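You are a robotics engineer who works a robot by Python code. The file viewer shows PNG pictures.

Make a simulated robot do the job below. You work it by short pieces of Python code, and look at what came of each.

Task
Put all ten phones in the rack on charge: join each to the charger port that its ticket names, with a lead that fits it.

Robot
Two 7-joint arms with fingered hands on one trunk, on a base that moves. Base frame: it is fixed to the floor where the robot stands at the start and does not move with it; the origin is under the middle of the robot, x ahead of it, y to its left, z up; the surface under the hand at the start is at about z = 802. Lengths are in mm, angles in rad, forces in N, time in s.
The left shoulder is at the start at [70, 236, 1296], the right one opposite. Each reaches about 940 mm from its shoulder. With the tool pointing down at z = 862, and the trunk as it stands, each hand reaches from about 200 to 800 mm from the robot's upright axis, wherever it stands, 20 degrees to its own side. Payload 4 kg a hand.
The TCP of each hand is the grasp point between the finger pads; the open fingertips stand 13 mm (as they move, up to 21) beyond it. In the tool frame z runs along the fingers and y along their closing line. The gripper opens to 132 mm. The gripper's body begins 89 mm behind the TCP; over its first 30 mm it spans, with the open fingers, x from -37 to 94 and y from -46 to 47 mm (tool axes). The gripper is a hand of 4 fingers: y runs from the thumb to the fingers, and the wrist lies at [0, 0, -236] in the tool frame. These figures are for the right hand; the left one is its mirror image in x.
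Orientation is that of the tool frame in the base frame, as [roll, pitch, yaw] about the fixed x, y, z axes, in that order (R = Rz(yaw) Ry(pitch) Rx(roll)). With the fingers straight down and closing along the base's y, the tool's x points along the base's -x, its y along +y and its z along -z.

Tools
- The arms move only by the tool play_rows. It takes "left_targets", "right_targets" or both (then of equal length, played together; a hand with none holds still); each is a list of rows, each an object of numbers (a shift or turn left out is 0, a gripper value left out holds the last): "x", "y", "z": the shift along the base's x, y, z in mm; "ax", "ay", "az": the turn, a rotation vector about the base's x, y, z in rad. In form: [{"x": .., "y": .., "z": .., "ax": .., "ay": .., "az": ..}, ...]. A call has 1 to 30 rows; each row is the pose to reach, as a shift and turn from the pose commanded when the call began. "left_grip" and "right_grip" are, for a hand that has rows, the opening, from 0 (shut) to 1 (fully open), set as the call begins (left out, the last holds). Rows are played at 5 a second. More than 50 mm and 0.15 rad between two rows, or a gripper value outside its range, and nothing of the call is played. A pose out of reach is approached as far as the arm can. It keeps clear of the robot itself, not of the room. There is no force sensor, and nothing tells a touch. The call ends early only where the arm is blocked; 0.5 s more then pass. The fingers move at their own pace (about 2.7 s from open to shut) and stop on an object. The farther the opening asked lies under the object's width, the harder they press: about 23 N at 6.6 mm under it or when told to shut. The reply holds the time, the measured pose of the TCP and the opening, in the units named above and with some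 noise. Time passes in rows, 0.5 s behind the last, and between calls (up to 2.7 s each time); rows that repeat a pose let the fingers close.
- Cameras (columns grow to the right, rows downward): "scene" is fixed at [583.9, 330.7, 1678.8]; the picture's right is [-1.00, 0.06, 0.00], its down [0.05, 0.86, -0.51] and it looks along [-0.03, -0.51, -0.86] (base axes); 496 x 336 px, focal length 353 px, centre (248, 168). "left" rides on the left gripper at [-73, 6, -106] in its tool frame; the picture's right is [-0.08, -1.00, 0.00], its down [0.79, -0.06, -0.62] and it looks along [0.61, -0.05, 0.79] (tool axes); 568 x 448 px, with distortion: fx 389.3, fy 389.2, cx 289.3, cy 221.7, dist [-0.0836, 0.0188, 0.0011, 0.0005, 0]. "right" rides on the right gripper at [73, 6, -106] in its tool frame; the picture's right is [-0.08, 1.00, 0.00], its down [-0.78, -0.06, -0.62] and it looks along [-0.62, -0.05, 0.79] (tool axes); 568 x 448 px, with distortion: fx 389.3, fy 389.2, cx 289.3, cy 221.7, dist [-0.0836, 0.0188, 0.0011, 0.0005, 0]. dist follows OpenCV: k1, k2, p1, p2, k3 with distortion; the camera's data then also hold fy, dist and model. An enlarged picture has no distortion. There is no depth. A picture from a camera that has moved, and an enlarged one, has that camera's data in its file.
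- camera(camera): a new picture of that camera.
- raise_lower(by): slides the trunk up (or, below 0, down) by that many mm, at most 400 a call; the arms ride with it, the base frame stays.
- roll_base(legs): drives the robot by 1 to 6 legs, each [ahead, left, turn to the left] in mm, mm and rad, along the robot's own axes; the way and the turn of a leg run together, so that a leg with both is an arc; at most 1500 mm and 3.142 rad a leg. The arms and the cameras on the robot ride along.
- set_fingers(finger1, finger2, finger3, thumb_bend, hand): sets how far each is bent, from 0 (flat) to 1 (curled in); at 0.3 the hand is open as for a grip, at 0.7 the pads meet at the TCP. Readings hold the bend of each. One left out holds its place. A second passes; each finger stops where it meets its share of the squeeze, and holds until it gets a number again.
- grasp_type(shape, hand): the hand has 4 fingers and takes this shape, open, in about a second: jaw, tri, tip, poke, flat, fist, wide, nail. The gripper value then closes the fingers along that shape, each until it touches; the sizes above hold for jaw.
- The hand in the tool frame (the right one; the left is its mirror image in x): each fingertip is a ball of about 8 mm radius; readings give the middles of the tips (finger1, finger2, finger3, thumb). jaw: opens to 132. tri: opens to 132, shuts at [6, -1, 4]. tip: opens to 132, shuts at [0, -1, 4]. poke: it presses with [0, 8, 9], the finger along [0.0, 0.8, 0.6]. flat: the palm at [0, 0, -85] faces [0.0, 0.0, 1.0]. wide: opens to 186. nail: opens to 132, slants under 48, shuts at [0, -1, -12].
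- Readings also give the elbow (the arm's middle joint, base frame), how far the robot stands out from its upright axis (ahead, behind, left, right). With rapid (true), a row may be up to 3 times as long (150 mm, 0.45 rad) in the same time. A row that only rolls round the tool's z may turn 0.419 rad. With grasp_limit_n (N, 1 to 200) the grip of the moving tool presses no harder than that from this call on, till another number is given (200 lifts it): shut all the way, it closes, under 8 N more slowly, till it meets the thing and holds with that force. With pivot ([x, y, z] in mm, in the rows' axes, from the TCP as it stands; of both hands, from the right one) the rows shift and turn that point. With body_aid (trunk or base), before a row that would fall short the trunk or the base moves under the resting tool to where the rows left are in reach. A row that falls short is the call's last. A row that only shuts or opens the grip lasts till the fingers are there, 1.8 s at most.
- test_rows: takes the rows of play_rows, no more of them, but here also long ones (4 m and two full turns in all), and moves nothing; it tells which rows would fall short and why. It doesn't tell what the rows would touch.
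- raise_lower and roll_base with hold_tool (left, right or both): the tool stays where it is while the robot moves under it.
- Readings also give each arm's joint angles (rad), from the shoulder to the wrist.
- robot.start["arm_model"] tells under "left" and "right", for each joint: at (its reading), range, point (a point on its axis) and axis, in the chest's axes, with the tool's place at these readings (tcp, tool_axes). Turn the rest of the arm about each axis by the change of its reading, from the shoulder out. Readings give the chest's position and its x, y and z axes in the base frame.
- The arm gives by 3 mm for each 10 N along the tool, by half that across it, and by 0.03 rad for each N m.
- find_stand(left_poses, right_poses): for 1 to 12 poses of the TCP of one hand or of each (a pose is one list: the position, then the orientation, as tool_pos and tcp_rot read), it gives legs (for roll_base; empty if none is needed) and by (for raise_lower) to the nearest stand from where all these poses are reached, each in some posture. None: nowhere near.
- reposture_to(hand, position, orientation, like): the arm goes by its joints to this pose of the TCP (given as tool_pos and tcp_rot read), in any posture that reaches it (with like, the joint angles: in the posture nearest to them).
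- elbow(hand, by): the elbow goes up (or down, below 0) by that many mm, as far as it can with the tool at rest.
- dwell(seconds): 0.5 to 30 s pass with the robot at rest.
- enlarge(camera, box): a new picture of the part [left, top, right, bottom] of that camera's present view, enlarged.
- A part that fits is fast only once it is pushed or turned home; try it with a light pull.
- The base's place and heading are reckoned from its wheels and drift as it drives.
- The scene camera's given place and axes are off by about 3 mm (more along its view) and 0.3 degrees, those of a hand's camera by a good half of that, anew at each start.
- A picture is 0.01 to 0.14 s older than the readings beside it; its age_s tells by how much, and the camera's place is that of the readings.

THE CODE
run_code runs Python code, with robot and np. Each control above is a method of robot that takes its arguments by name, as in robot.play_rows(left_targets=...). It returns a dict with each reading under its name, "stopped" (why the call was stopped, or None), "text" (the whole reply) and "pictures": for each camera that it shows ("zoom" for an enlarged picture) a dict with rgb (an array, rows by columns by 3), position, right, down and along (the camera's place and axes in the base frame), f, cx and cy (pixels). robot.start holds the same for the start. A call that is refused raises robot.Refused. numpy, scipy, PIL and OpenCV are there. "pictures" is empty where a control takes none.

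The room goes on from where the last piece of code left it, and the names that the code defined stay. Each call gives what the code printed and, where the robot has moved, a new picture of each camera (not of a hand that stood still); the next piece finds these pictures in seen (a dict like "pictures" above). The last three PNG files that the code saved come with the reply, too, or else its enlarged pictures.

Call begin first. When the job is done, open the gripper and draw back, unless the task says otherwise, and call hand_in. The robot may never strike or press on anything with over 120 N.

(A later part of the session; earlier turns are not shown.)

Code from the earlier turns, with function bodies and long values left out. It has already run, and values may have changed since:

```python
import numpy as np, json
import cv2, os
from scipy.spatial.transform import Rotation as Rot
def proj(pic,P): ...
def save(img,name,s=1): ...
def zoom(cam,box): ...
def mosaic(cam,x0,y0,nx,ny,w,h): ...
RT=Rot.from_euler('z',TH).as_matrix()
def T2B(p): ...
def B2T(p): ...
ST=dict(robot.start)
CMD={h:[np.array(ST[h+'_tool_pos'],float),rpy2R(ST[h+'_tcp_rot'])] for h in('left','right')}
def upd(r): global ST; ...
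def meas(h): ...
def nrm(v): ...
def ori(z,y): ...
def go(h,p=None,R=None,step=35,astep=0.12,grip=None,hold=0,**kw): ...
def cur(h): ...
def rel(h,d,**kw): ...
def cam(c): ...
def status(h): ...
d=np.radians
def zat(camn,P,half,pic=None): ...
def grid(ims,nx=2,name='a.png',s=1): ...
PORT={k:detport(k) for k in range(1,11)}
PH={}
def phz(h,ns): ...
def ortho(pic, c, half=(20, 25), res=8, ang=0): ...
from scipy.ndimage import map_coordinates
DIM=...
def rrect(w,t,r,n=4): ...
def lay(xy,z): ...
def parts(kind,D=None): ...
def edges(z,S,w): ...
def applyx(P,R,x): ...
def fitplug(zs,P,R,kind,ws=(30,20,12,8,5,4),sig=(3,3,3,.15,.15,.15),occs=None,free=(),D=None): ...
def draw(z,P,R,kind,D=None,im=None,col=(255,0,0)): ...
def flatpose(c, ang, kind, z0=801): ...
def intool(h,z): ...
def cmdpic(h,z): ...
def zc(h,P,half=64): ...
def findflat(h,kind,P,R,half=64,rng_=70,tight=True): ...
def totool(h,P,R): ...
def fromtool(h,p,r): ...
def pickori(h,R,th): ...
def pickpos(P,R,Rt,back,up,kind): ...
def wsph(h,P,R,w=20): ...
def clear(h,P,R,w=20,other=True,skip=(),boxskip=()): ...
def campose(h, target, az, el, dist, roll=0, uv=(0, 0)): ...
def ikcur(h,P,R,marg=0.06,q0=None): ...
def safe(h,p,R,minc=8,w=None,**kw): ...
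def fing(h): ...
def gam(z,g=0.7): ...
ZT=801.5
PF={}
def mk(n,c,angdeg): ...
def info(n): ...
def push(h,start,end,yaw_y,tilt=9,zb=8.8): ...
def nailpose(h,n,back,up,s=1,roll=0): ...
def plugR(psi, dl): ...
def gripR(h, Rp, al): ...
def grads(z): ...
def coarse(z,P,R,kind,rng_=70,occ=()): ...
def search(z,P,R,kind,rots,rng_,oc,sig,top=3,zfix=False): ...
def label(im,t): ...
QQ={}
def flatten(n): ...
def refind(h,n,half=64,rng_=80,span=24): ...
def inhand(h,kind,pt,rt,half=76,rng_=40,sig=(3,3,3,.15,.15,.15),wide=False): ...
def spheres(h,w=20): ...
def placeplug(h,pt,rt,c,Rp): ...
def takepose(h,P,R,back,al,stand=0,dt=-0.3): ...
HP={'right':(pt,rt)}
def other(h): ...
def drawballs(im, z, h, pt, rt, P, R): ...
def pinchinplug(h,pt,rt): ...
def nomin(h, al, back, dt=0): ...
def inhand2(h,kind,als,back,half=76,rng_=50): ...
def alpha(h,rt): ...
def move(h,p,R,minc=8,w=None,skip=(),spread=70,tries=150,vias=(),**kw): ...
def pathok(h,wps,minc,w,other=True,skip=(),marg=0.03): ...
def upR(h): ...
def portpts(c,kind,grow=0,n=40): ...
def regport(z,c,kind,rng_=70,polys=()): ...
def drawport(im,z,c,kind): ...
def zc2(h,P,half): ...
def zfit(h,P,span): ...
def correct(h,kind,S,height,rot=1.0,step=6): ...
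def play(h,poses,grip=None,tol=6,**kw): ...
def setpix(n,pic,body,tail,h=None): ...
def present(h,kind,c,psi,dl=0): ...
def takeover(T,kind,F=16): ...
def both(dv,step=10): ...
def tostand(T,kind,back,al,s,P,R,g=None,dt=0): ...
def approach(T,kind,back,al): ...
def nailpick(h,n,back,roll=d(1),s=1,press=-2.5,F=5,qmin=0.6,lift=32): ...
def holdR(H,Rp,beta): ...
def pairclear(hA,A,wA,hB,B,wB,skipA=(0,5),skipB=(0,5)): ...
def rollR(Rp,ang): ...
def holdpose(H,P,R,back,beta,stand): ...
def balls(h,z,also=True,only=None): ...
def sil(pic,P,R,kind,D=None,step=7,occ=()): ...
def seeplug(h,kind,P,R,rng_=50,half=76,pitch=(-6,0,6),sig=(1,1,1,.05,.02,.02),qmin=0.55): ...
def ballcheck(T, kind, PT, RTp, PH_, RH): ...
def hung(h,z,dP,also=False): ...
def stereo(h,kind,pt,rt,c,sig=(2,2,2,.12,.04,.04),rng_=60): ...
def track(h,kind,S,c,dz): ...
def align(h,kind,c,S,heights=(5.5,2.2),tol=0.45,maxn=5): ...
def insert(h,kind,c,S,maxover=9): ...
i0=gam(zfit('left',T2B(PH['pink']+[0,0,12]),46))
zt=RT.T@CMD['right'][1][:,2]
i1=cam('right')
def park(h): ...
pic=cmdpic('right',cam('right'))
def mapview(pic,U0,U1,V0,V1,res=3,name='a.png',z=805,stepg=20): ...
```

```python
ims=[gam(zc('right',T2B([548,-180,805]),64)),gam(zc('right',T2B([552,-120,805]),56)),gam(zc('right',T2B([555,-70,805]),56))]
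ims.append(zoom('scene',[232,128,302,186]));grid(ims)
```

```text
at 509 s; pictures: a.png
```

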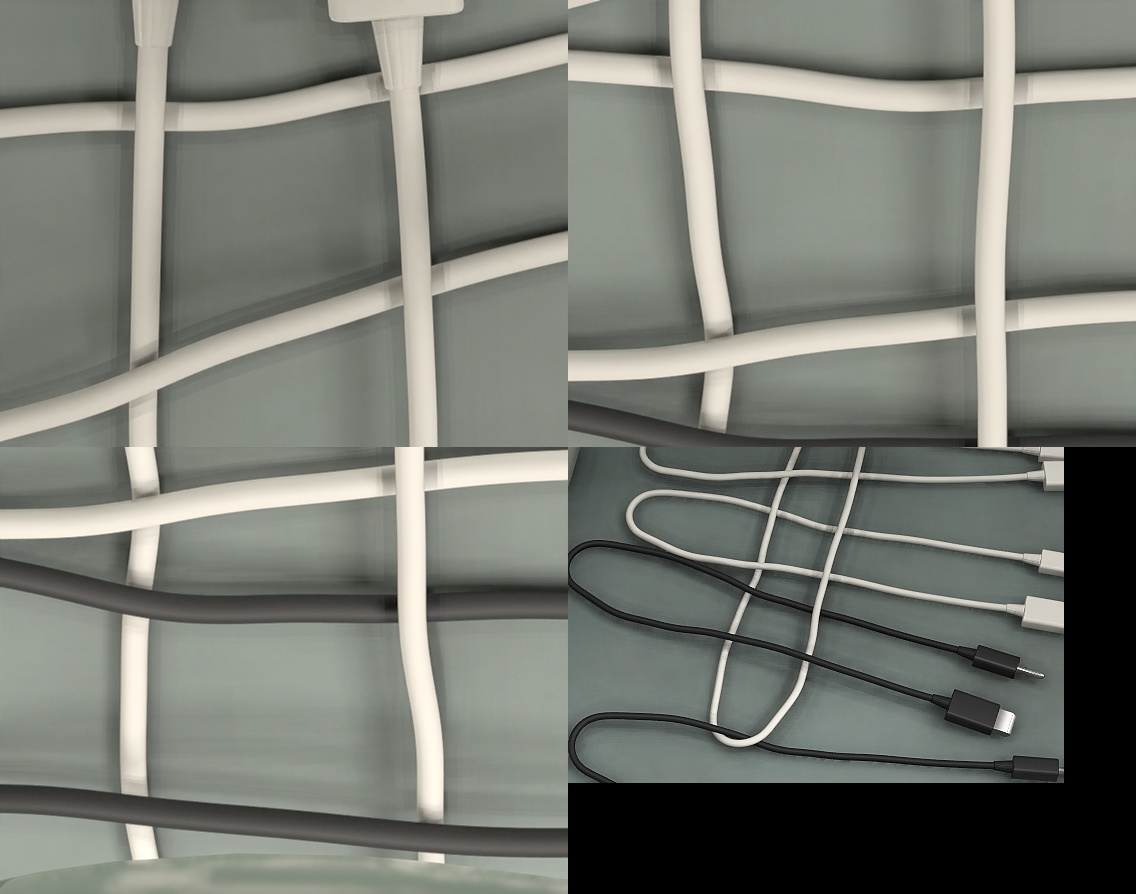

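```python
move('right',[560,-330,990],ori([0,0.3,-1],[-1,0.4,0]))
S1=cam('scene');ob=[]
for k in(1,2,3,4,5,7,8,9,10):
    z=zat('scene',T2B(PORT[k]),42,S1);z2,q,s,dl=regport(z,PORT[k],'A',30);ob.append(dl);
SD=np.median(ob,0);print(B2T(SD),np.std(ob,0))
def scenemap(U0=380,U1=700,V0=-330,V1=330,res=2,name='a.png',z=805):
    S1=cam('scene');S1=dict(S1,position=S1['position']+SD);out=None;c=[(U0+U1)/2,(V0+V1)/2,z];hf=((V1-V0)/2,(U1-U0)/2)
    uv=proj(S1,np.array([[U,V,z] for U in(U0,U1) for V in(V0,V1)])@RT.T);x0,y0=np.maximum(uv.min(0)-1,0);x1,y1=np.minimum(uv.max(0)+1,[496,336])
    for x in np.arange(int(x0),x1,96):
        for y in np.arange(int(y0),y1,64):
            xx=min(x,496-100);yy=min(y,336-68);zz=zoom('scene',[xx,yy,xx+100,yy+68]);zz=dict(zz,position=zz['position']+SD)
            im=ortho(zz,c,hf,res);m=ortho(dict(zz,rgb=np.full_like(zz['rgb'],255)),c,hf,res)[...,0]==255
            if out is None:out=np.zeros_like(im)
            out[m]=im[m]
    for U in range(int(np.ceil(U0/20))*20,int(U1),20):
        y=int((U-U0)*res)
        if U%40==0:cv2.putText(out,str(U),(2,y+4),0,0.4,(255,255,0),1)
        for V in range(int(np.ceil(V0/20))*20,int(V1),20):cv2.circle(out,(int((V-V0)*res),y),1,(255,0,0),-1)
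    for V in range(int(np.ceil(V0/40))*40,int(V1),40):cv2.putText(out,str(V),(int((V-V0)*res)-14,12),0,0.4,(255,255,0),1)
    if name:save(out,name)
    return out
scenemap();
```

```text
[-0.176  1.811 -1.078] [0.078 0.111 0.067]
at 512 s; pictures: scene, right, a.png
```

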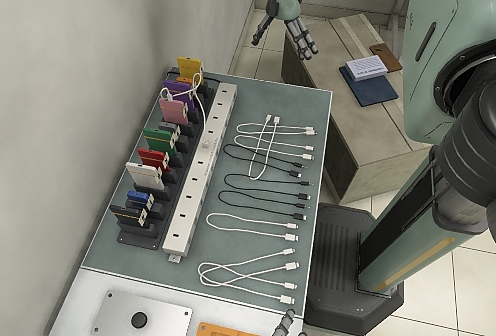

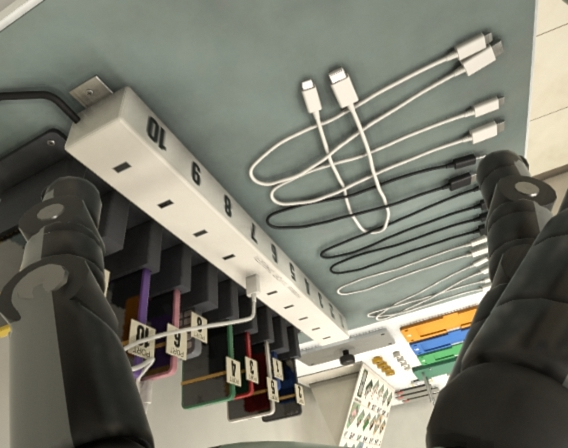

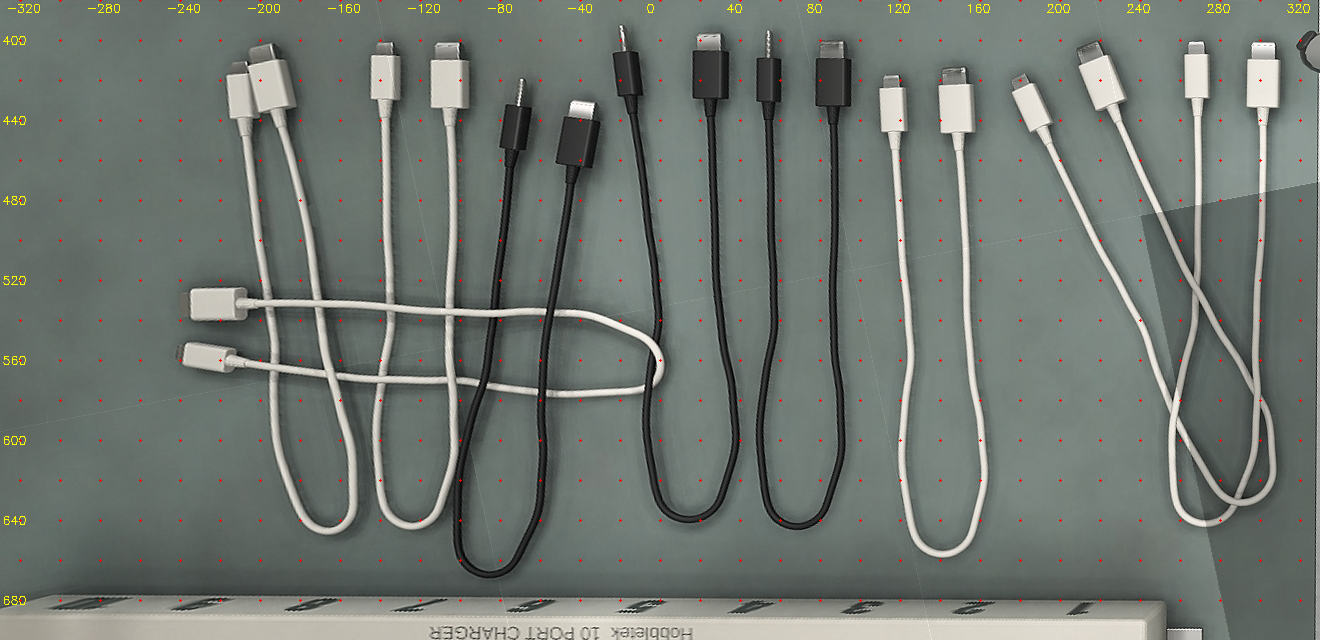

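```python
def edges(z,S,w):
    if '_g' not in z:z['_g']=[cv2.GaussianBlur((255*((z['rgb'][...,c].astype(np.float32)+4)/255)**0.65),(0,0),1.0) for c in range(3)]
    p=np.array([s[5] for s in S]);n=np.array([s[4] for s in S]);t=np.c_[-n[:,1],n[:,0]];o=np.arange(-w,w+.01,0.5);G=0
    for g in z['_g']:
        pr=0
        for tt in(-2,0,2):
            X=p[:,None]+n[:,None]*o[None,:,None]+t[:,None]*tt;pr=pr+map_coordinates(g,[X[...,1],X[...,0]],order=1,mode='nearest')/3
        G=G+np.gradient(pr,0.5,axis=1)**2
    G=np.sqrt(G/3);loc=np.zeros_like(G,bool);loc[:,1:-1]=(G[:,1:-1]>=G[:,:-2])&(G[:,1:-1]>=G[:,2:])
    sc=np.sqrt(G)*loc*np.exp(-0.5*(o/(0.7*w))**2);k=sc.argmax(1);gm=G[np.arange(len(k)),k]*(sc.max(1)>0)
    return p+n*o[k][:,None],n,np.clip((gm-1.0)/4.5,0,1)
for n,c,a in[('5B',(443.5,-72),174),('5A',(451,-41),172),('6B',(417,-17),188),('6A',(417,25),180),('7B',(420,54),180),('7A',(421,86),180),('8C',(435,116),182),('8A',(434,148),182),('9C',(433,186),205),('9A',(421,221),203),('10C',(418,268),180),('10A',(421,302),179),('4A',(422,-105),180),('4C',(419,-137),180),('3A',(421,-195),192),('3C',(427,-209),185),('2A',(532,-221),270),('2C',(559,-226),263)]:mk(n,c,a)
move('right',[445,-58,868],ori([-0.3,0,-1],[0,1,0]),hold=1)
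ims=[refind('right',n,span=6) for n in('5B','5A')]
P,R=PF['5B'];z=zc('right',P+R@[0,0,-5],64);zs=[z]
P1,R1,q,D=fitplug(zs,P,R,'B',ws=(14,10,6,4),sig=(2,.1,2,.005,.1,.005),free=('w','l','tw','tl'));print(q,D);ims.append(draw(z,P1,R1,'B',D,im=gam(z)))
grid(ims,3,s=0.8)
```

```text
5B c=[445.731 -72.094 805.522] ang=171.6 q 0.67
5A c=[453.736 -40.6   805.2  ] ang=172.7 q 0.83
0.9795918367346939 {'w': np.float64(9.51542453052646), 't': 8, 'l': np.float64(21.989394442542277), 'tw': np.float64(3.5540119477932723), 'tt': 3.5, 'tl': np.float64(12.172527890071546), 'ch': 0.8, 'cl': 1.5, 'r': 1.6}
at 515 s; pictures: scene, right, a.png
```

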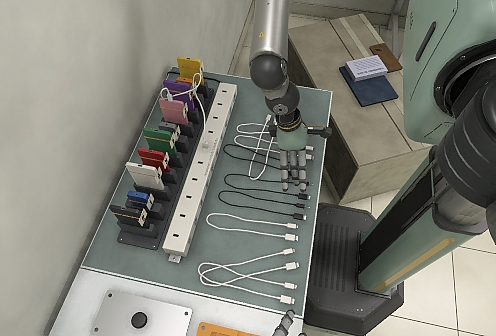

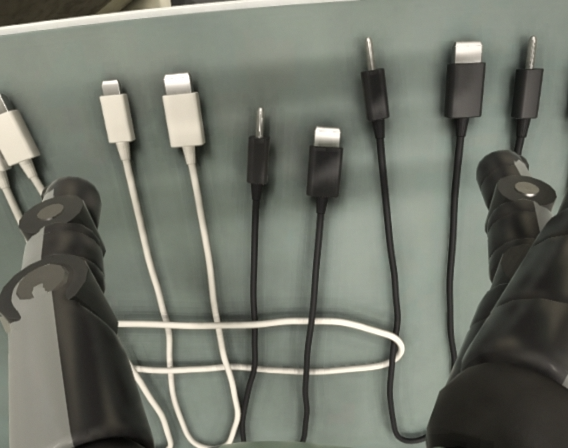

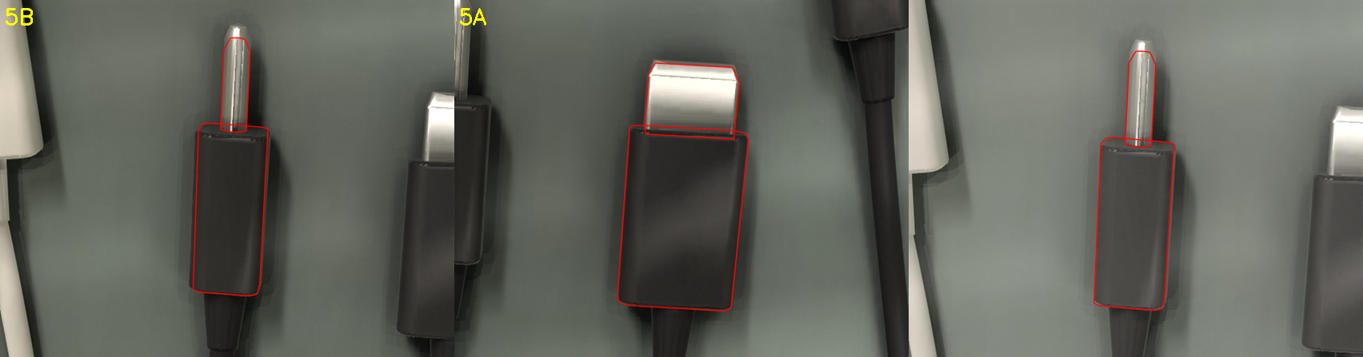

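```python
DIM['B'].update(w=9.7,t=8.5,l=21.9,tl=13.8,r=2.0)
def push(h,start,end,yaw_y,tilt=9,zb=8.8):
    y=nrm([yaw_y[0],yaw_y[1],0]);Rp=ori(-y*np.sin(d(tilt))+np.array([0,0,-np.cos(d(tilt))]),y)
    off=RT.T@Rp@[0,74.5,5]
    move(h,np.r_[start,ZT+40]-off,Rp,grip=1,hold=1,w=132,minc=5)
    go(h,np.r_[start,ZT+zb]-off,step=8,hold=1);a=B2T(meas(h)[0])-cur(h)
    for e in np.atleast_2d(end):go(h,np.r_[e,ZT+zb]-off,step=5,hold=1)
    b=B2T(meas(h)[0])-cur(h);print('push err',a,b)
    rel(h,[0,0,45],step=12)
def nailpick(h,n,back,roll=d(1),s=1,press=-2.6,F=5,qmin=0.6,lift=32,op=6):
    kind=n[-1];w=DIM[kind]['w']
    if ST[h+'_shape']!='nail':upd(robot.grasp_type(shape='nail',hand=h))
    p,Rt=nailpose(h,n,back,35,s,roll);move(h,p,Rt,grip=(w+op)/132,hold=6,minc=2,w=30)
    im0=refind(h,n,half=70,rng_=80,span=18)
    if QQ[n]<qmin-0.1:grid([im0]);raise RuntimeError('poor fit')
    p,Rt=nailpose(h,n,back,12,s,roll);go(h,p,Rt,step=8,hold=1)
    im0=refind(h,n,half=76,rng_=40,span=0)
    if QQ[n]<qmin:grid([im0]);raise RuntimeError('poor fit')
    p,Rt=nailpose(h,n,back,press,s,roll);go(h,p,Rt,step=4,hold=1);print('press',B2T(meas(h)[0])-cur(h))
    pt,rt=totool(h,*PF[n]);pt[2]=-1.8-DIM[kind]['t']/2;i1=cam(h)
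    go(h,grip=max(0,w-7.5)/132,hold=5,grasp_limit_n=F);print(fing(h))
    rel(h,[0,0,14],step=5);go(h,grip=0,hold=1);rel(h,[0,0,lift-14],step=8,hold=1);print(fing(h))
    pt,rt,im=inhand(h,kind,pt,rt);HP[h]=(pt,rt);print(pinchinplug(h,pt,rt))
    if QQ['hand']<0.55:grid([i1,im]);raise RuntimeError('poor hold')
    return [i1,im]
push('right',[446,-58.3],[446,-78],[0,1])
mk('5B',(446,-88),172)
grid(nailpick('right','5A',18.5))
```

```text
push err [-0.095 -0.305 -0.593] [ 0.466 -1.091 -0.193]
5A c=[452.993 -40.549 805.349] ang=172.5 q 0.80
5A c=[452.511 -39.933 805.47 ] ang=172.4 q 0.70
press [0.687 1.207 1.588]
f[0.1, 13.4, -11.3] t[-0.2, -17.0, -13.4] s[-23.6, 98.7, -7.7] w12.3 b[0.07, 0.72, 0.06, 0.55]
f[0.1, 13.4, -11.3] t[-0.2, -17.0, -13.4] s[-23.6, 81.8, 2.5] w12.2 b[0.12, 0.72, 0.23, 0.55]
inhand [18.611 -1.195 -5.983] a [ 0.999 -0.013  0.045] w [-0.011 -0.999 -0.046] q 0.77
[array([-14.125,   5.124, -18.925]), array([ 16.341,   5.834, -18.911])]
at 530 s; pictures: scene, right, a.png
```

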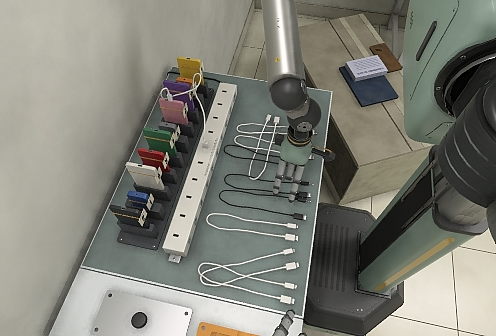

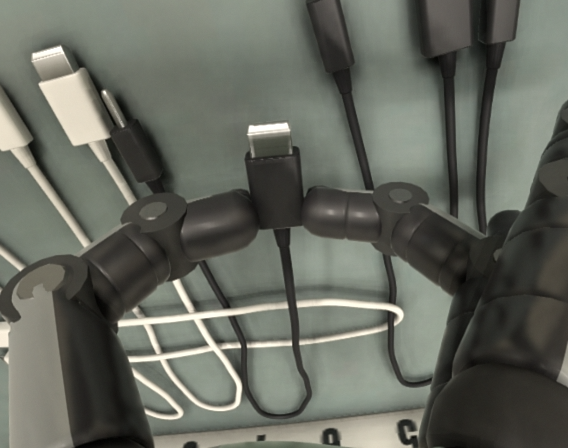

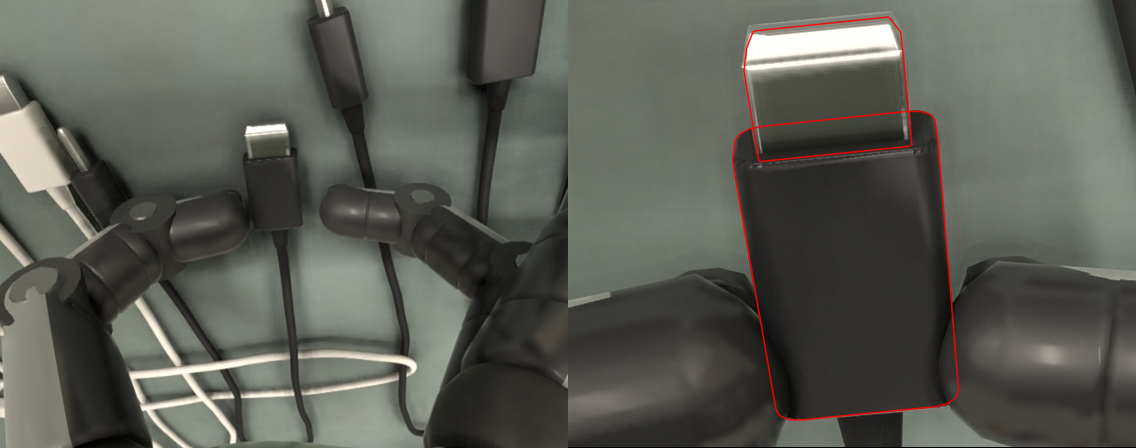

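```python
SG={'right':1,'left':-1}
HB={'A':5.0,'C':4.5,'B':4.5};TB={'A':16.5,'C':15.5,'B':15.5};NB={'A':18.5,'C':17.0,'B':17.0}
def stageH(H,Vh):
    s=SG[other(H)]
    if ST[H+'_shape']!='tip':upd(robot.grasp_type(shape='tip',hand=H))
    move(H,[520,Vh+s*270,985],ori([0,-s,-0.6],[-0.8,0,-0.6]),grip=0.23,w=40)
def handhold(T,kind,c,psi=42,dl=-3,beta=27):
    H=other(T);stageH(H,c[1]);im0=present(T,kind,c,SG[T]*psi,dl)
    if QQ['hand']<0.55:grid([im0]);raise RuntimeError('poor hold')
    return handhold2(T,kind,beta,im0)
def handhold2(T,kind,beta=27,im0=None):
    H=other(T);P,R=fromtool(T,*HP[T]);b=HB[kind]
    p,Rh=holdpose(H,P,R,b,beta,85);move(H,p,Rh)
    p,Rh=holdpose(H,P,R,b,beta,22);go(H,p,Rh,step=15,hold=2)
    P,R,im1=seeplug(H,kind,P,R,rng_=60,pitch=(-10,-5,0,5,10),qmin=0.5)
    p,Rh=holdpose(H,P,R,b,beta,0);go(H,p,Rh,step=6,hold=2,grip=(DIM[kind]['t']+12)/132)
    P,R,im1=seeplug(H,kind,P,R,rng_=24,pitch=(0,),qmin=0.5)
    p,Rh=holdpose(H,P,R,b,beta,0)
    if np.linalg.norm(p-cur(H))>0.9:go(H,p,Rh,step=4,hold=2)
    HP[H]=totool(H,P,R);return [im1,gam(zc(T,fromtool(T,*HP[T])[0],110))]
ims=handhold('right','A',[510,-70,945]);grid(ims)
```

```text
inhand [18.91  -1.256 -5.947] a [ 0.997 -0.021  0.069] w [-0.021 -1.    -0.007] q 0.81
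see left shift(w,t,a) [ 0.068  0.294 -0.229] turn [-0.9  0.1  0.8] depth 0.2 q 0.72 pinch [-10.106  -0.323  14.742]
see left shift(w,t,a) [-0.08   1.05  -0.166] turn [-0.3  0.1  0.3] depth 0.1 q 0.78 pinch [ 0.041 -1.127 -5.086]
at 545 s; pictures: scene, right, left, a.png
```

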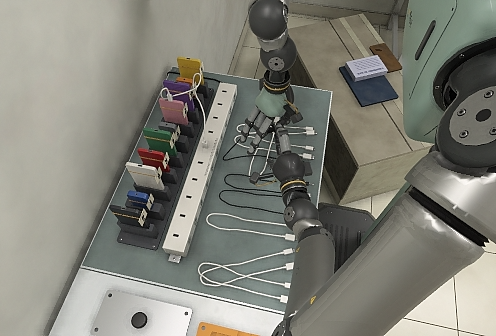

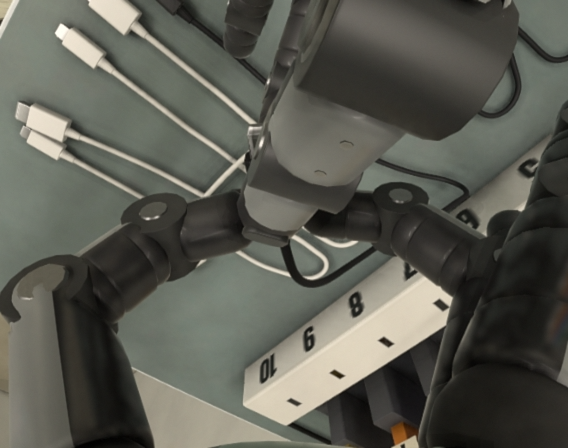

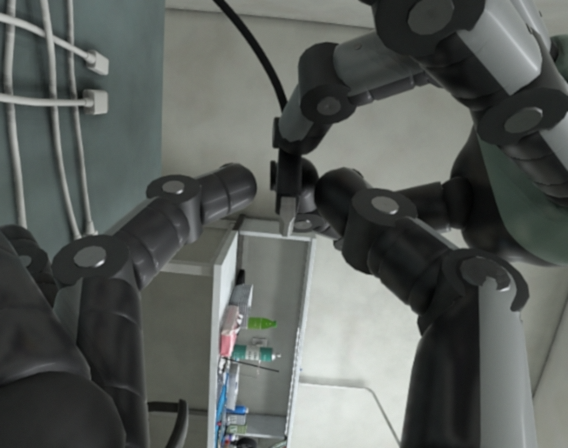

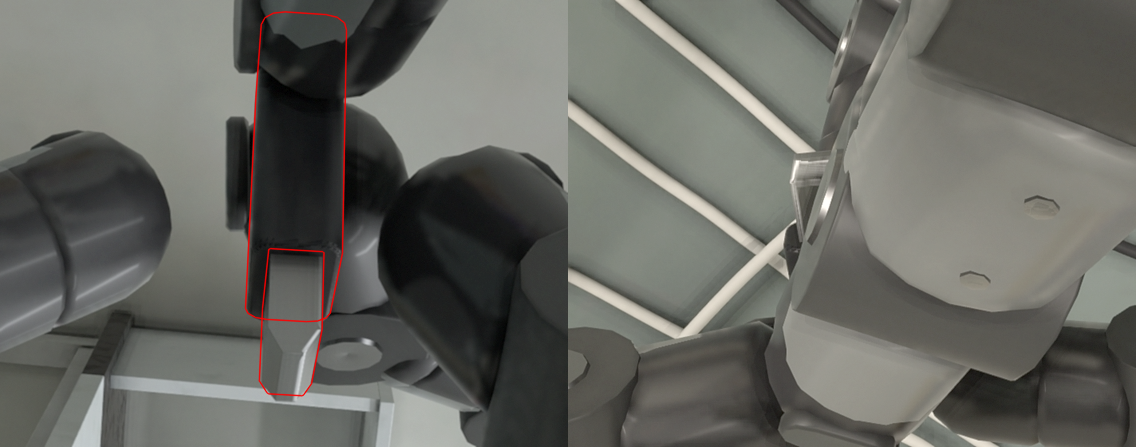

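```python
RG={}
def regrip1(T,kind,al=20):
    H=other(T);D=DIM[kind];go(H,grip=0,hold=5,grasp_limit_n=15);w=ST[H+'_width'];print('H',fing(H))
    P,R=fromtool(H,*HP[H])
    if not D['t']-4.2<w<D['t']+1:grid([gam(zc(H,P,84))]);raise RuntimeError('H width')
    go(T,grip=(D['w']+16)/132,hold=4)
    rel(T,RT.T@(-R[:,2]*8+R[:,1]*14),step=6);rel(T,RT.T@(-R[:,2]*25+R[:,1]*30),step=15)
    upd(robot.grasp_type(shape='tip',hand=T));go(T,grip=(D['w']+16)/132,hold=6)
    z=zc(H,P+R@[0,0,-8],84);oc=balls(H,z,False)
    Pc,Rc,q=search(z,P,R,kind,[(0,a,0) for a in(-12,0,12)],30,oc,(1,1,1,.05,.06,.02));print('H sees',round(q,2),R.T@(Pc-P),np.degrees(Rot.from_matrix(R.T@Rc).as_rotvec()).round(1))
    if q<0.45:Pc,Rc=P,R
    RG.update(Pc=Pc,Rc=Rc,im=draw(z,Pc,Rc,kind,im=gam(z)));return regrip1b(T,kind,al)
def regrip1b(T,kind,al=20):
    Pc,Rc=RG['Pc'],RG['Rc'];b=TB[kind];D=DIM[kind]
    p,Rr=takepose(T,Pc,Rc,b,d(55),55);go(T,p,Rr,step=15,astep=0.1)
    p,Rr=takepose(T,Pc,Rc,b,d(al),25,0);go(T,p,Rr,step=15,astep=0.1,hold=2)
    z=zc(T,Pc+Rc@[0,0,-12],76);oc=balls(T,z)
    Pd,Rd,q=search(z,Pc,Rc,kind,[(0,a,0) for a in(-14,-7,0,7,14)],60,oc,(1,1,1,.01,.05,.015));print('T sees',round(q,2),Rc.T@(Pd-Pc),np.degrees(Rot.from_matrix(Rc.T@Rd).as_rotvec()).round(1))
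    if q<0.5 or np.linalg.norm((Pd+Rd@[0,0,-15])-(Pc+Rc@[0,0,-15]))>5.5:grid([RG['im'],draw(z,Pd,Rd,kind,im=gam(z))]);raise RuntimeError('poor fit')
    p,Rr=takepose(T,Pd,Rd,b,d(al),0,0);go(T,p,Rr,step=6,hold=2,grip=(D['w']+10)/132)
    for i in range(3):
        Pd,Rd,im1=seeplug(T,kind,Pd,Rd,rng_=24,pitch=(0,),sig=(1,1,1,.01,.02,.01),qmin=0.45)
        res,im2,rayd=ballcheck(T,kind,Pd,Rd,Pc,Rc)
        if res[0,0]>0.45:Pd=Pd-rayd*res[0,1]
        p,Rr=takepose(T,Pd,Rd,b,d(al),0,0);e=Rd.T@T2B(p-cur(T));print('  off',e)
        if abs(e[1])<0.7 and np.abs(e).max()<1.3:break
        go(T,p,CMD[T][1],step=4,hold=2)
    RG.update(Pd=Pd,Rd=Rd,score=res[0,0],e=e);return [im1,im2]
def regrip2(T,kind,F=18):
    H=other(T);D=DIM[kind];go(T,grip=0,hold=5,grasp_limit_n=F);w=ST[T+'_width'];print('T',fing(T))
    if not D['w']-5.5<w<D['w']+0.5:grid([gam(zc(H,RG['Pc'],96)),gam(zc(T,RG['Pd'],96))]);raise RuntimeError('T width')
    go(H,grip=(D['t']+15)/132,hold=4);rel(H,RT.T@CMD[H][1]@[0,0,-30],step=8,hold=1)
    Pf,Rf,im2=seeplug(H,kind,RG['Pc'],RG['Rc'],rng_=50,pitch=(-16,-8,0,8,16),sig=(1,1,1,.1,.02,.02),qmin=0);qh=QQ['hand']
    dp=Rot.from_matrix(RG['Rc'].T@Rf).as_rotvec()[0]*(qh>0.55);Rd=RG['Rd']@Rot.from_euler('x',dp).as_matrix();Pd=RG['Pd']+(Rd-RG['Rd'])@[0,0,TB[kind]]
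    Pe,Re,im=seeplug(T,kind,Pd,Rd,rng_=30,pitch=(0,),sig=(1,1,1,.02,.03,.03),qmin=0.4);HP[T]=totool(T,Pe,Re);print('alpha',alpha(T,HP[T][1]));return [im,im2]
ims=regrip1('right','A');grid([RG['im']]+ims,3,s=0.8)
```

```text
H f[-0.9, 8.9, 4.1] t[-0.4, -10.8, 3.5] s[23.2, 79.3, 4.5] w4.2 b[0.21, 0.7, 0.25, 0.68]
H sees 0.78 [ 3.173 -0.826  0.476] [2.5 9.  0.1]
T sees 0.94 [-2.362  0.969  2.049] [-0.1 -9.6  0.1]
see right shift(w,t,a) [-0.372 -0.392 -0.088] turn [-0.   0.1  0. ] depth 0.2 q 0.91 pinch [  1.291   0.328 -16.064]
ballcheck (score,along ray,t) [[1.03, 1.6, -1.08], [0.93, -2.4, 2.57]]
  off [-0.469  0.894 -1.023]
see right shift(w,t,a) [ 0.215 -0.695  0.431] turn [-0.1 -0.2  0.1] depth 0.8 q 0.82 pinch [  0.637   0.641 -16.585]
ballcheck (score,along ray,t) [[1.03, 0.8, -0.11], [0.81, -1.8, 2.4]]
  off [ 0.226 -0.077 -0.041]
at 563 s; pictures: scene, right, left, a.png
```

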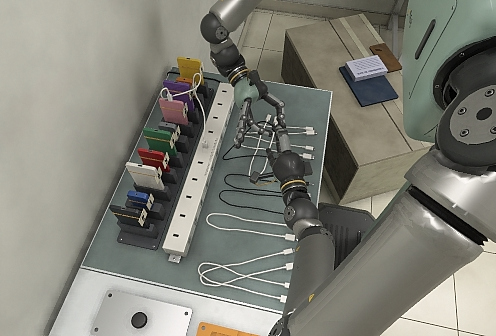

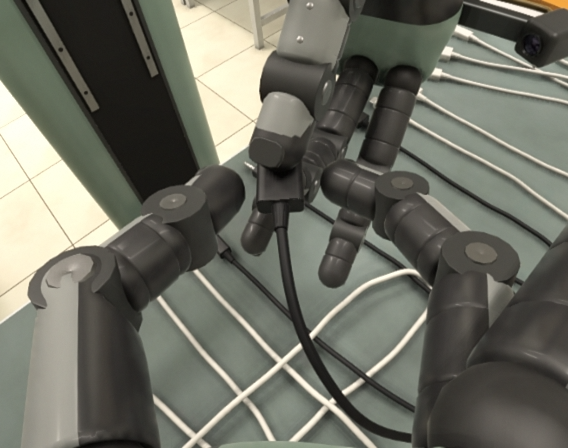

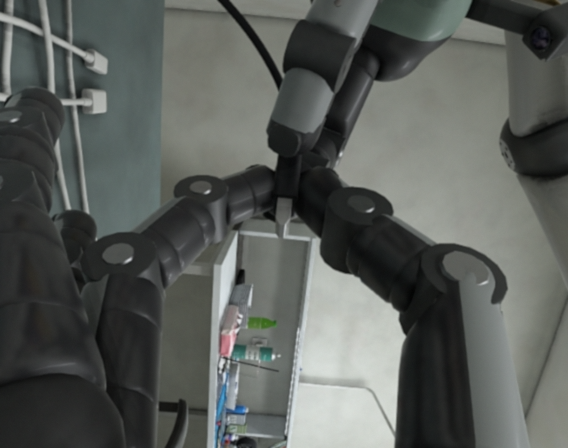

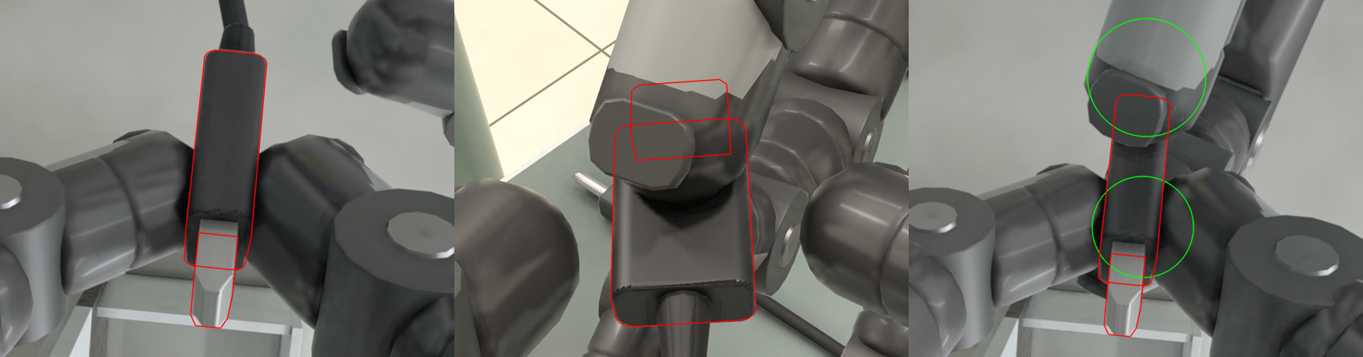

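```python
ims0=regrip2('right','A')
def unstageH(H,Vto):
    s=SG[other(H)];c=cur(H)
    move(H,[c[0],c[1]+s*130,985],ori([0,-s,-0.6],[-0.6,0,-0.8]),grip=0.45,w=60);move(H,[570,max(s*Vto+200,s*c[1]+150)*s,1000],ori([0.2,-s*0.6,-1],[-0.9,-s*0.4,0]))
def observer(H,c,az=140,el=17,dist=250,up=14,minc=6):
    s=SG[other(H)];P_,R_=campose(H,np.array(c)+[0,0,up],d(az*s),d(el),dist,0)
    pre=B2T(P_)+np.array([-25,s*30,35]);move(H,pre,R_,minc=minc);move(H,B2T(P_),R_,hold=1,minc=minc,step=20)
def carry(T,kind,c,front=60,hi=45):
    pt,rt=HP[T];tl=DIM[kind]['tl'];c=np.array(c)
    p,Rr=placeplug(T,pt,rt,[c[0]-front-25,c[1],max(c[2]+tl+hi,925)],upR(T));move(T,p,Rr,step=14,astep=0.08,spread=25)
    p,Rr=placeplug(T,pt,rt,c+[-front,0,tl+14],upR(T));go(T,p,Rr,step=12)
    p,Rr=placeplug(T,pt,rt,c+[0,0,tl+12],upR(T));print('clear',clear(T,T2B(p),Rr,14,False,(0,5)));go(T,p,Rr,step=8,hold=2)
unstageH('left',PORT[7][1]);carry('right','A',PORT[7]);observer('left',PORT[7])
S=stereo('right','A',*HP['right'],PORT[7]);grid(ims0+S['ims'])
```

```text
T f[0.4, 11.8, 4.8] t[0.0, -15.4, 2.4] s[-22.9, 79.1, 4.6] w11.7 b[0.23, 0.68, 0.25, 0.66]
see left shift(w,t,a) [-0.536 -0.188 -1.946] turn [-1.3 -0.2  0.1] depth 0.3 q 0.79 pinch [-19.29    2.123  20.292]
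see right shift(w,t,a) [-0.142 -1.396 -0.191] turn [ 2.3  1.4 -0.1] depth 0.9 q 0.80 pinch [  1.614   1.205 -16.784]
alpha 19.17391354749618
clear (np.float64(3.3), 't_pink', 7)
tip-port [-0.403 -2.121 10.586] turn(U,V,Z) [0.5 1.3 0.8] q 0.72 [0.77 0.97 0.7  1.  ] [0.14, 0.14]
at 588 s; pictures: scene, right, left, a.png
```

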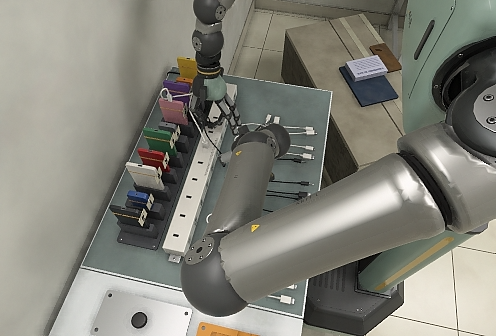

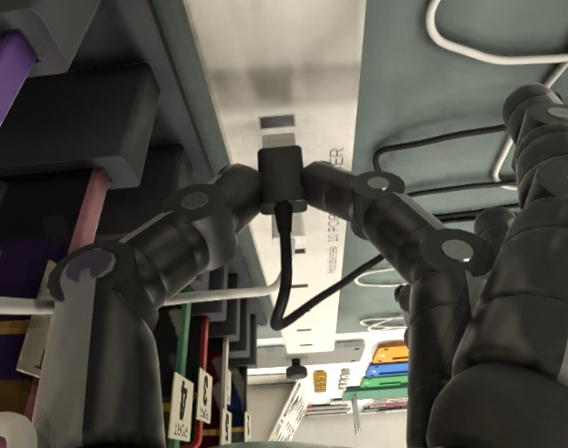

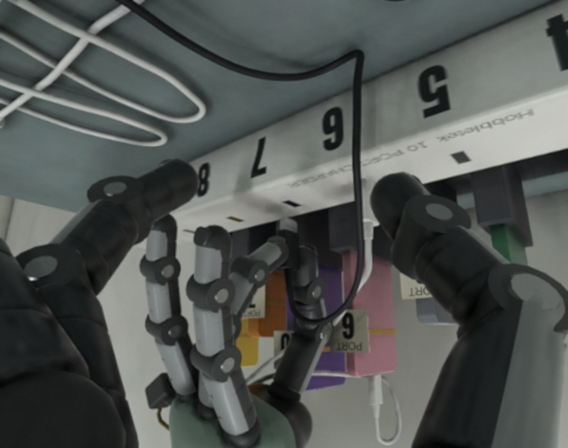

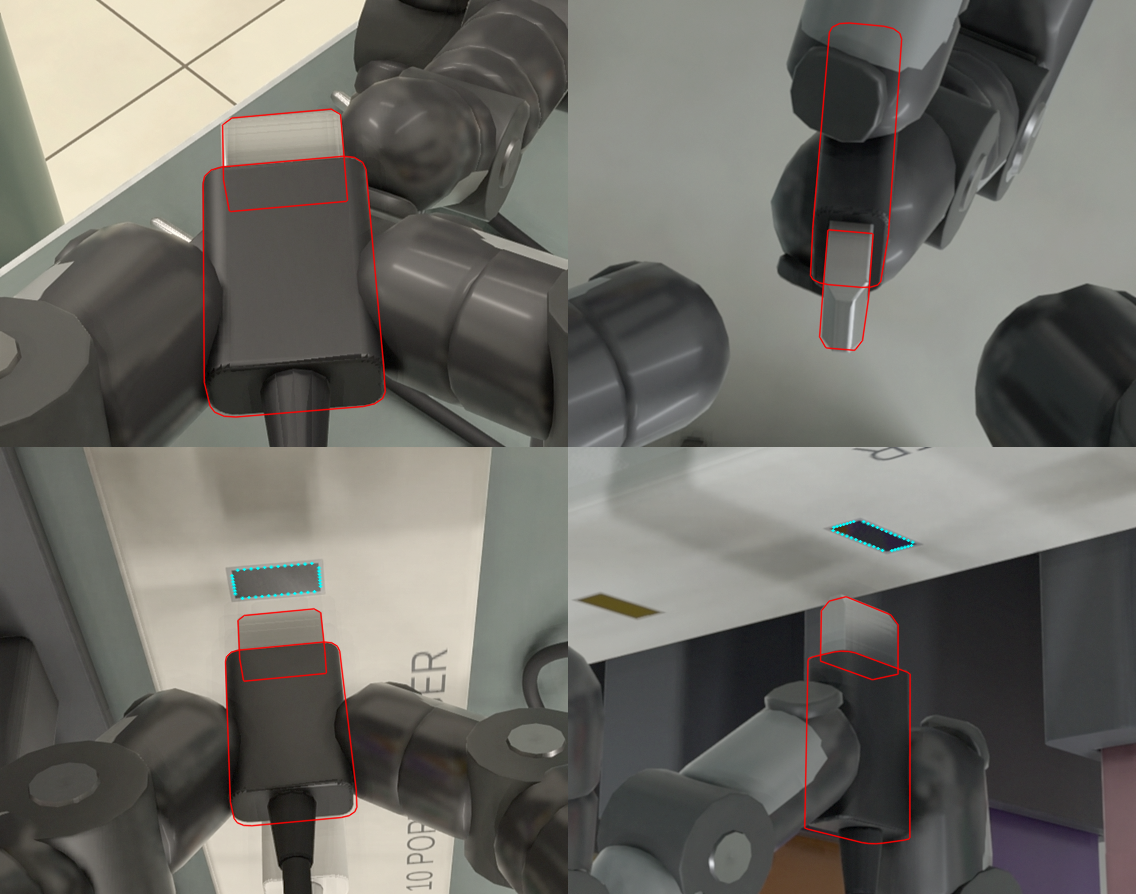

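```python
S=align('right','A',PORT[7],S);i0=S['ims'][1]
ims=insert('right','A',PORT[7],S);grid([i0,ims[-1],gam(zc('right',T2B(PORT[7]+[0,0,10]),80))],3,s=0.7)
```

```text
tip-port [ 0.163 -0.038  4.947] turn(U,V,Z) [0.1 0.4 0.2] q 0.74 [0.71 0.68 0.76 1.  ] [0.0, 0.0]
tip-port [-0.574  0.842  1.957] turn(U,V,Z) [-0.  -0.7  0.3] q 0.74 [0.75 0.63 0.76 0.66] [0.04, 0.04]
tip-port [ 0.878 -0.62   2.453] turn(U,V,Z) [-0.2  0.6  0.6] q 0.71 [0.79 0.58 0.7  0.82] [0.07, 0.07]
tip-port [-0.217 -0.072  2.497] turn(U,V,Z) [-0.4  0.2  0.5] q 0.74 [0.72 0.61 0.73 0.79] [0.04, 0.04]
gap [0.049 0.116 7.372] tilt [-0.  -0.4] q 0.73 give [-0.872 -0.313  0.561] 11.4
gap [0.156 0.435 6.558] tilt [-0.3 -2.9] q 0.62 give [0.711 1.472 0.461] 11.9
gap [0.023 0.041 5.215] tilt [ 0.2 -0.2] q 0.64 give [-0.968  0.311  1.761] 12.0
gap [0.071 0.201 4.326] tilt [-0.1 -0.8] q 0.67 give [-1.417  0.81   3.161] 12.1
gap [0.003 0.003 1.083] tilt [-0.1 -0.7] q 0.51 give [-0.383  1.198  2.261] 12.1
gap [ 0.007  0.022 -0.21 ] tilt [-0.1 -0.7] q 0.49 give [-1.005  0.819  3.361] 12.1
gap [ 0.034  0.103 -0.3  ] tilt [ 0.  -0.9] q 0.56 give [-0.908  0.846  4.661] 12.1
cmd gap -6.699999999999999 lat [ 0.   -0.65]
at 597 s; pictures: scene, right, a.png
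```

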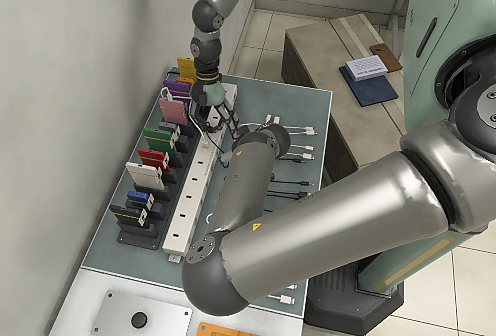

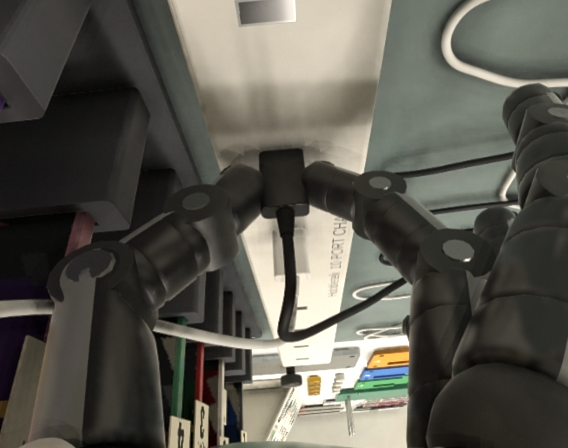

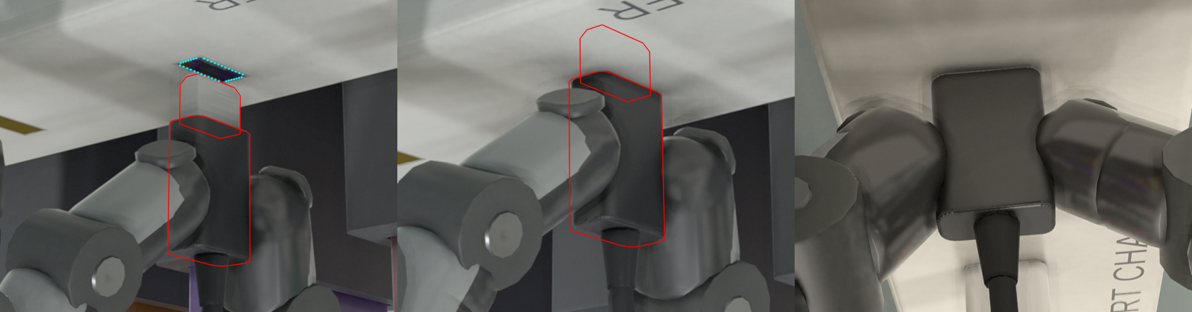

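```python
def release(T,kind,c,S,up=22,out=(-45,-15,40)):
    s=SG[T];H=other(T);rel(T,[0,0,max(0,min(S['over']-3.0,5))],step=2,hold=1,tol=15)
    go(T,grip=(DIM[kind]['w']+5.5)/132,hold=4);zt=RT.T@CMD[T][1][:,2]
    rel(T,-zt*up+[0,-4*s,0],step=6);i1=cam(T);rel(T,np.array(out)*[1,s,1],step=10,hold=1)
    z=zfit(H,T2B(np.array(c)+[0,0,12]),44);return [i1,gam(z)]
ims=release('right','A',PORT[7],S);grid(ims)
def backoff(H):
    s=SG[other(H)];rel(H,[-40,s*45,45],step=20)
backoff('left')
```

```text
at 605 s; pictures: scene, right, left, a.png
```

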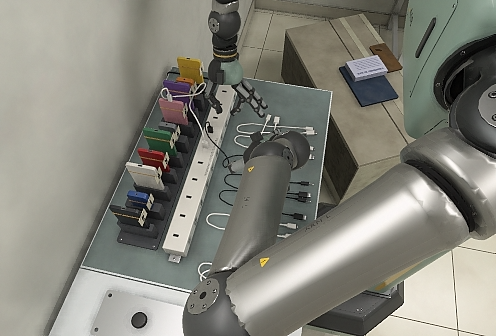

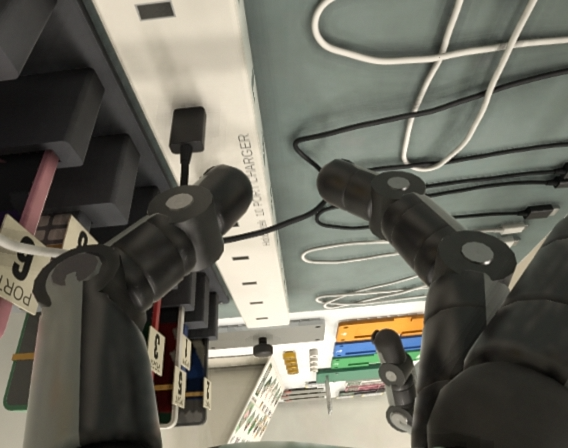

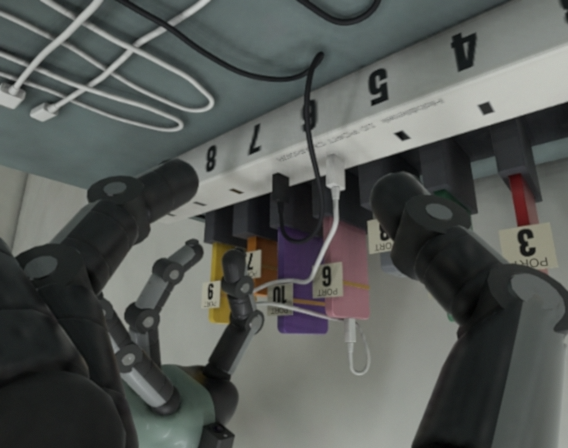

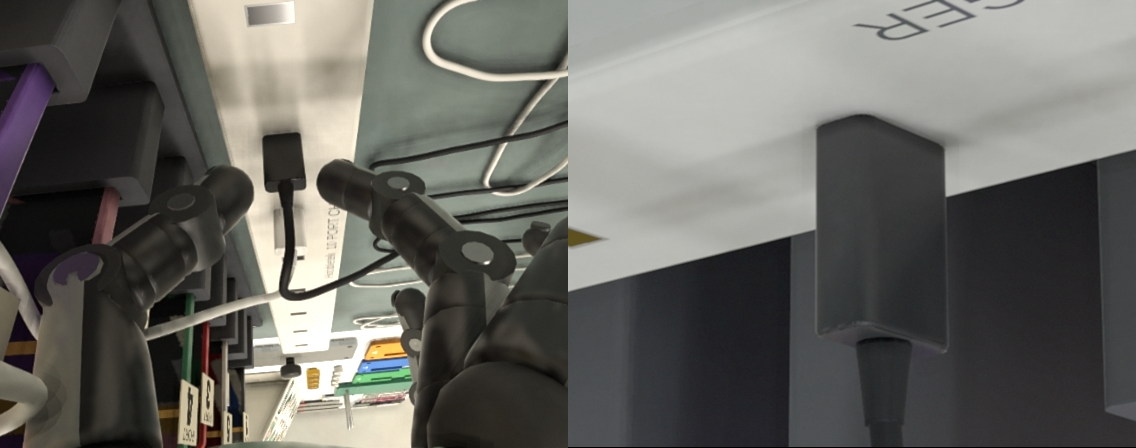

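```python
park('left');move('right',[560,-330,990],ori([0,0.3,-1],[-1,0.4,0]))
m=scenemap(380,760,-300,160,name=None);grid([m,zoom('scene',[150,55,300,190])],2)
```

```text
at 612 s; pictures: scene, right, left, a.png
```

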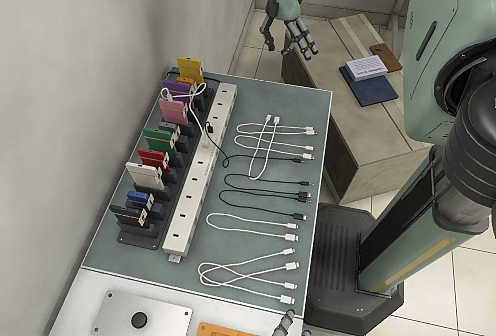

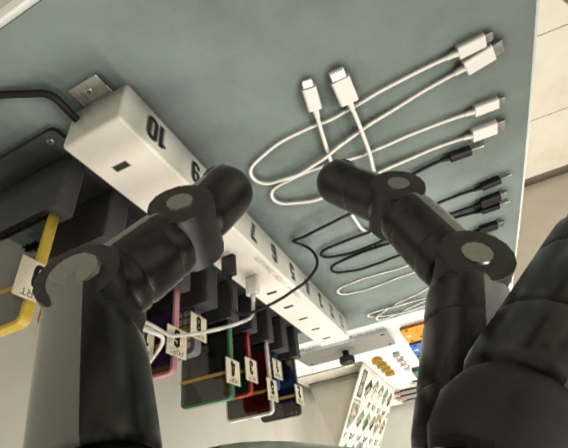

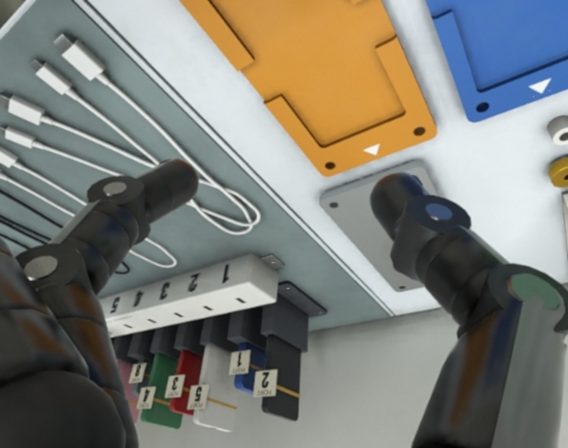

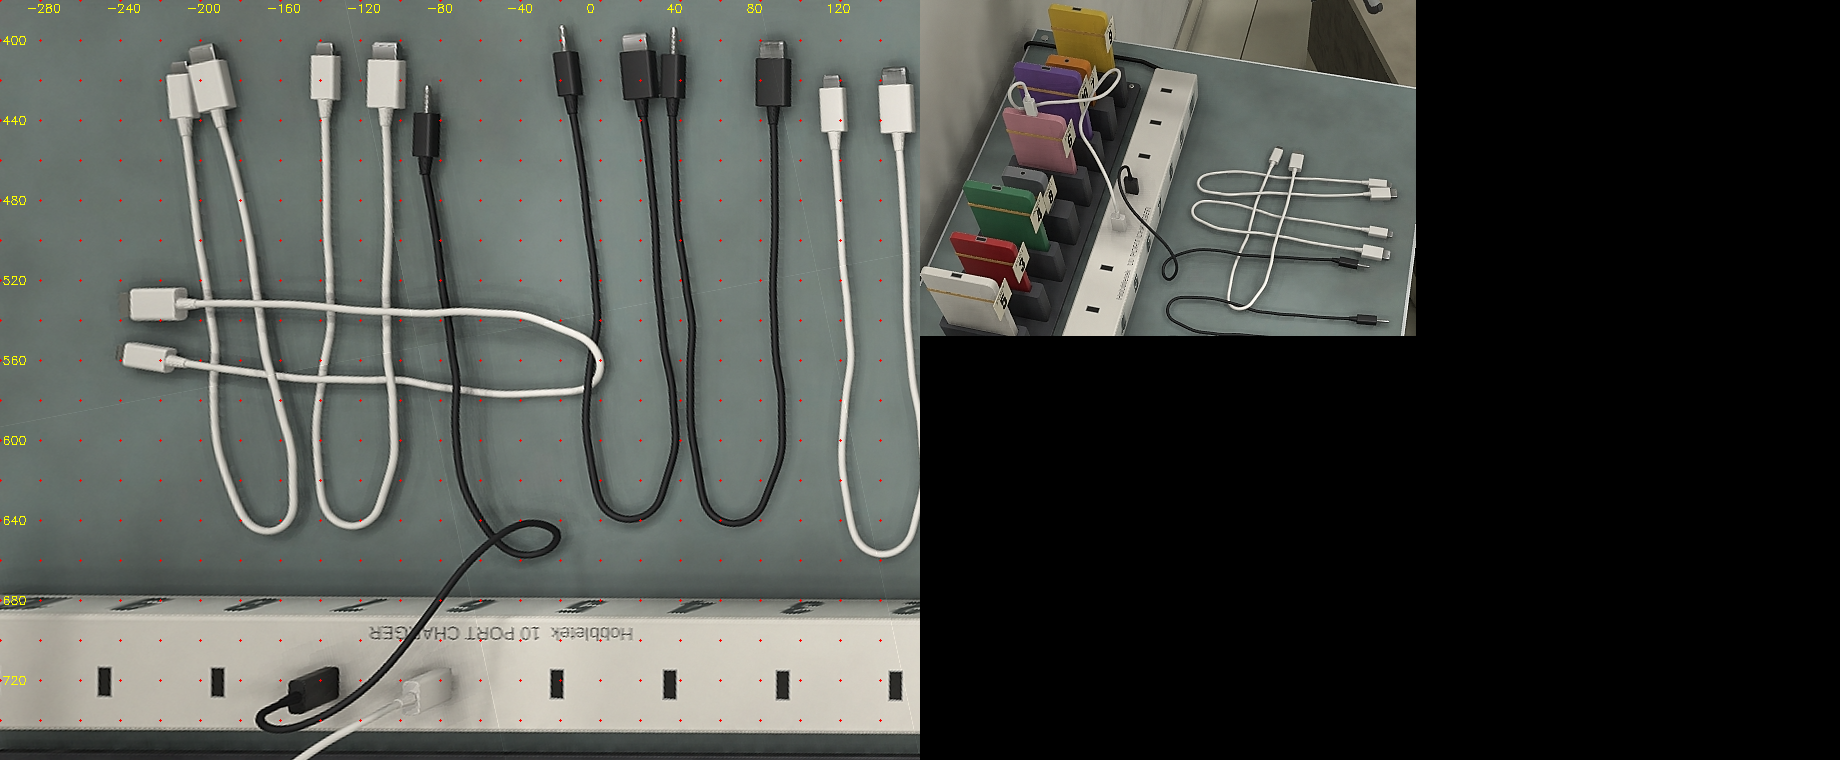

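```python
mk('6A',(417,19),186);mk('7B',(419,37),179);mk('5B',(447,-87),181)
move('right',[470,-60,900],ori([0,0,-1],[-0.7,0.7,0]))
push('right',[385,16],[428,19.5],[-1,0])
move('right',[455,20,868],ori([-0.2,0,-1],[0,1,0]),hold=1)
pic=cmdpic('right',cam('right'));mapview(pic,380,560,-90,130,res=3);
```

```text
push err [-0.164 -0.205 -0.393] [-0.514  0.368 -0.193]
at 625 s; pictures: scene, right, a.png
```

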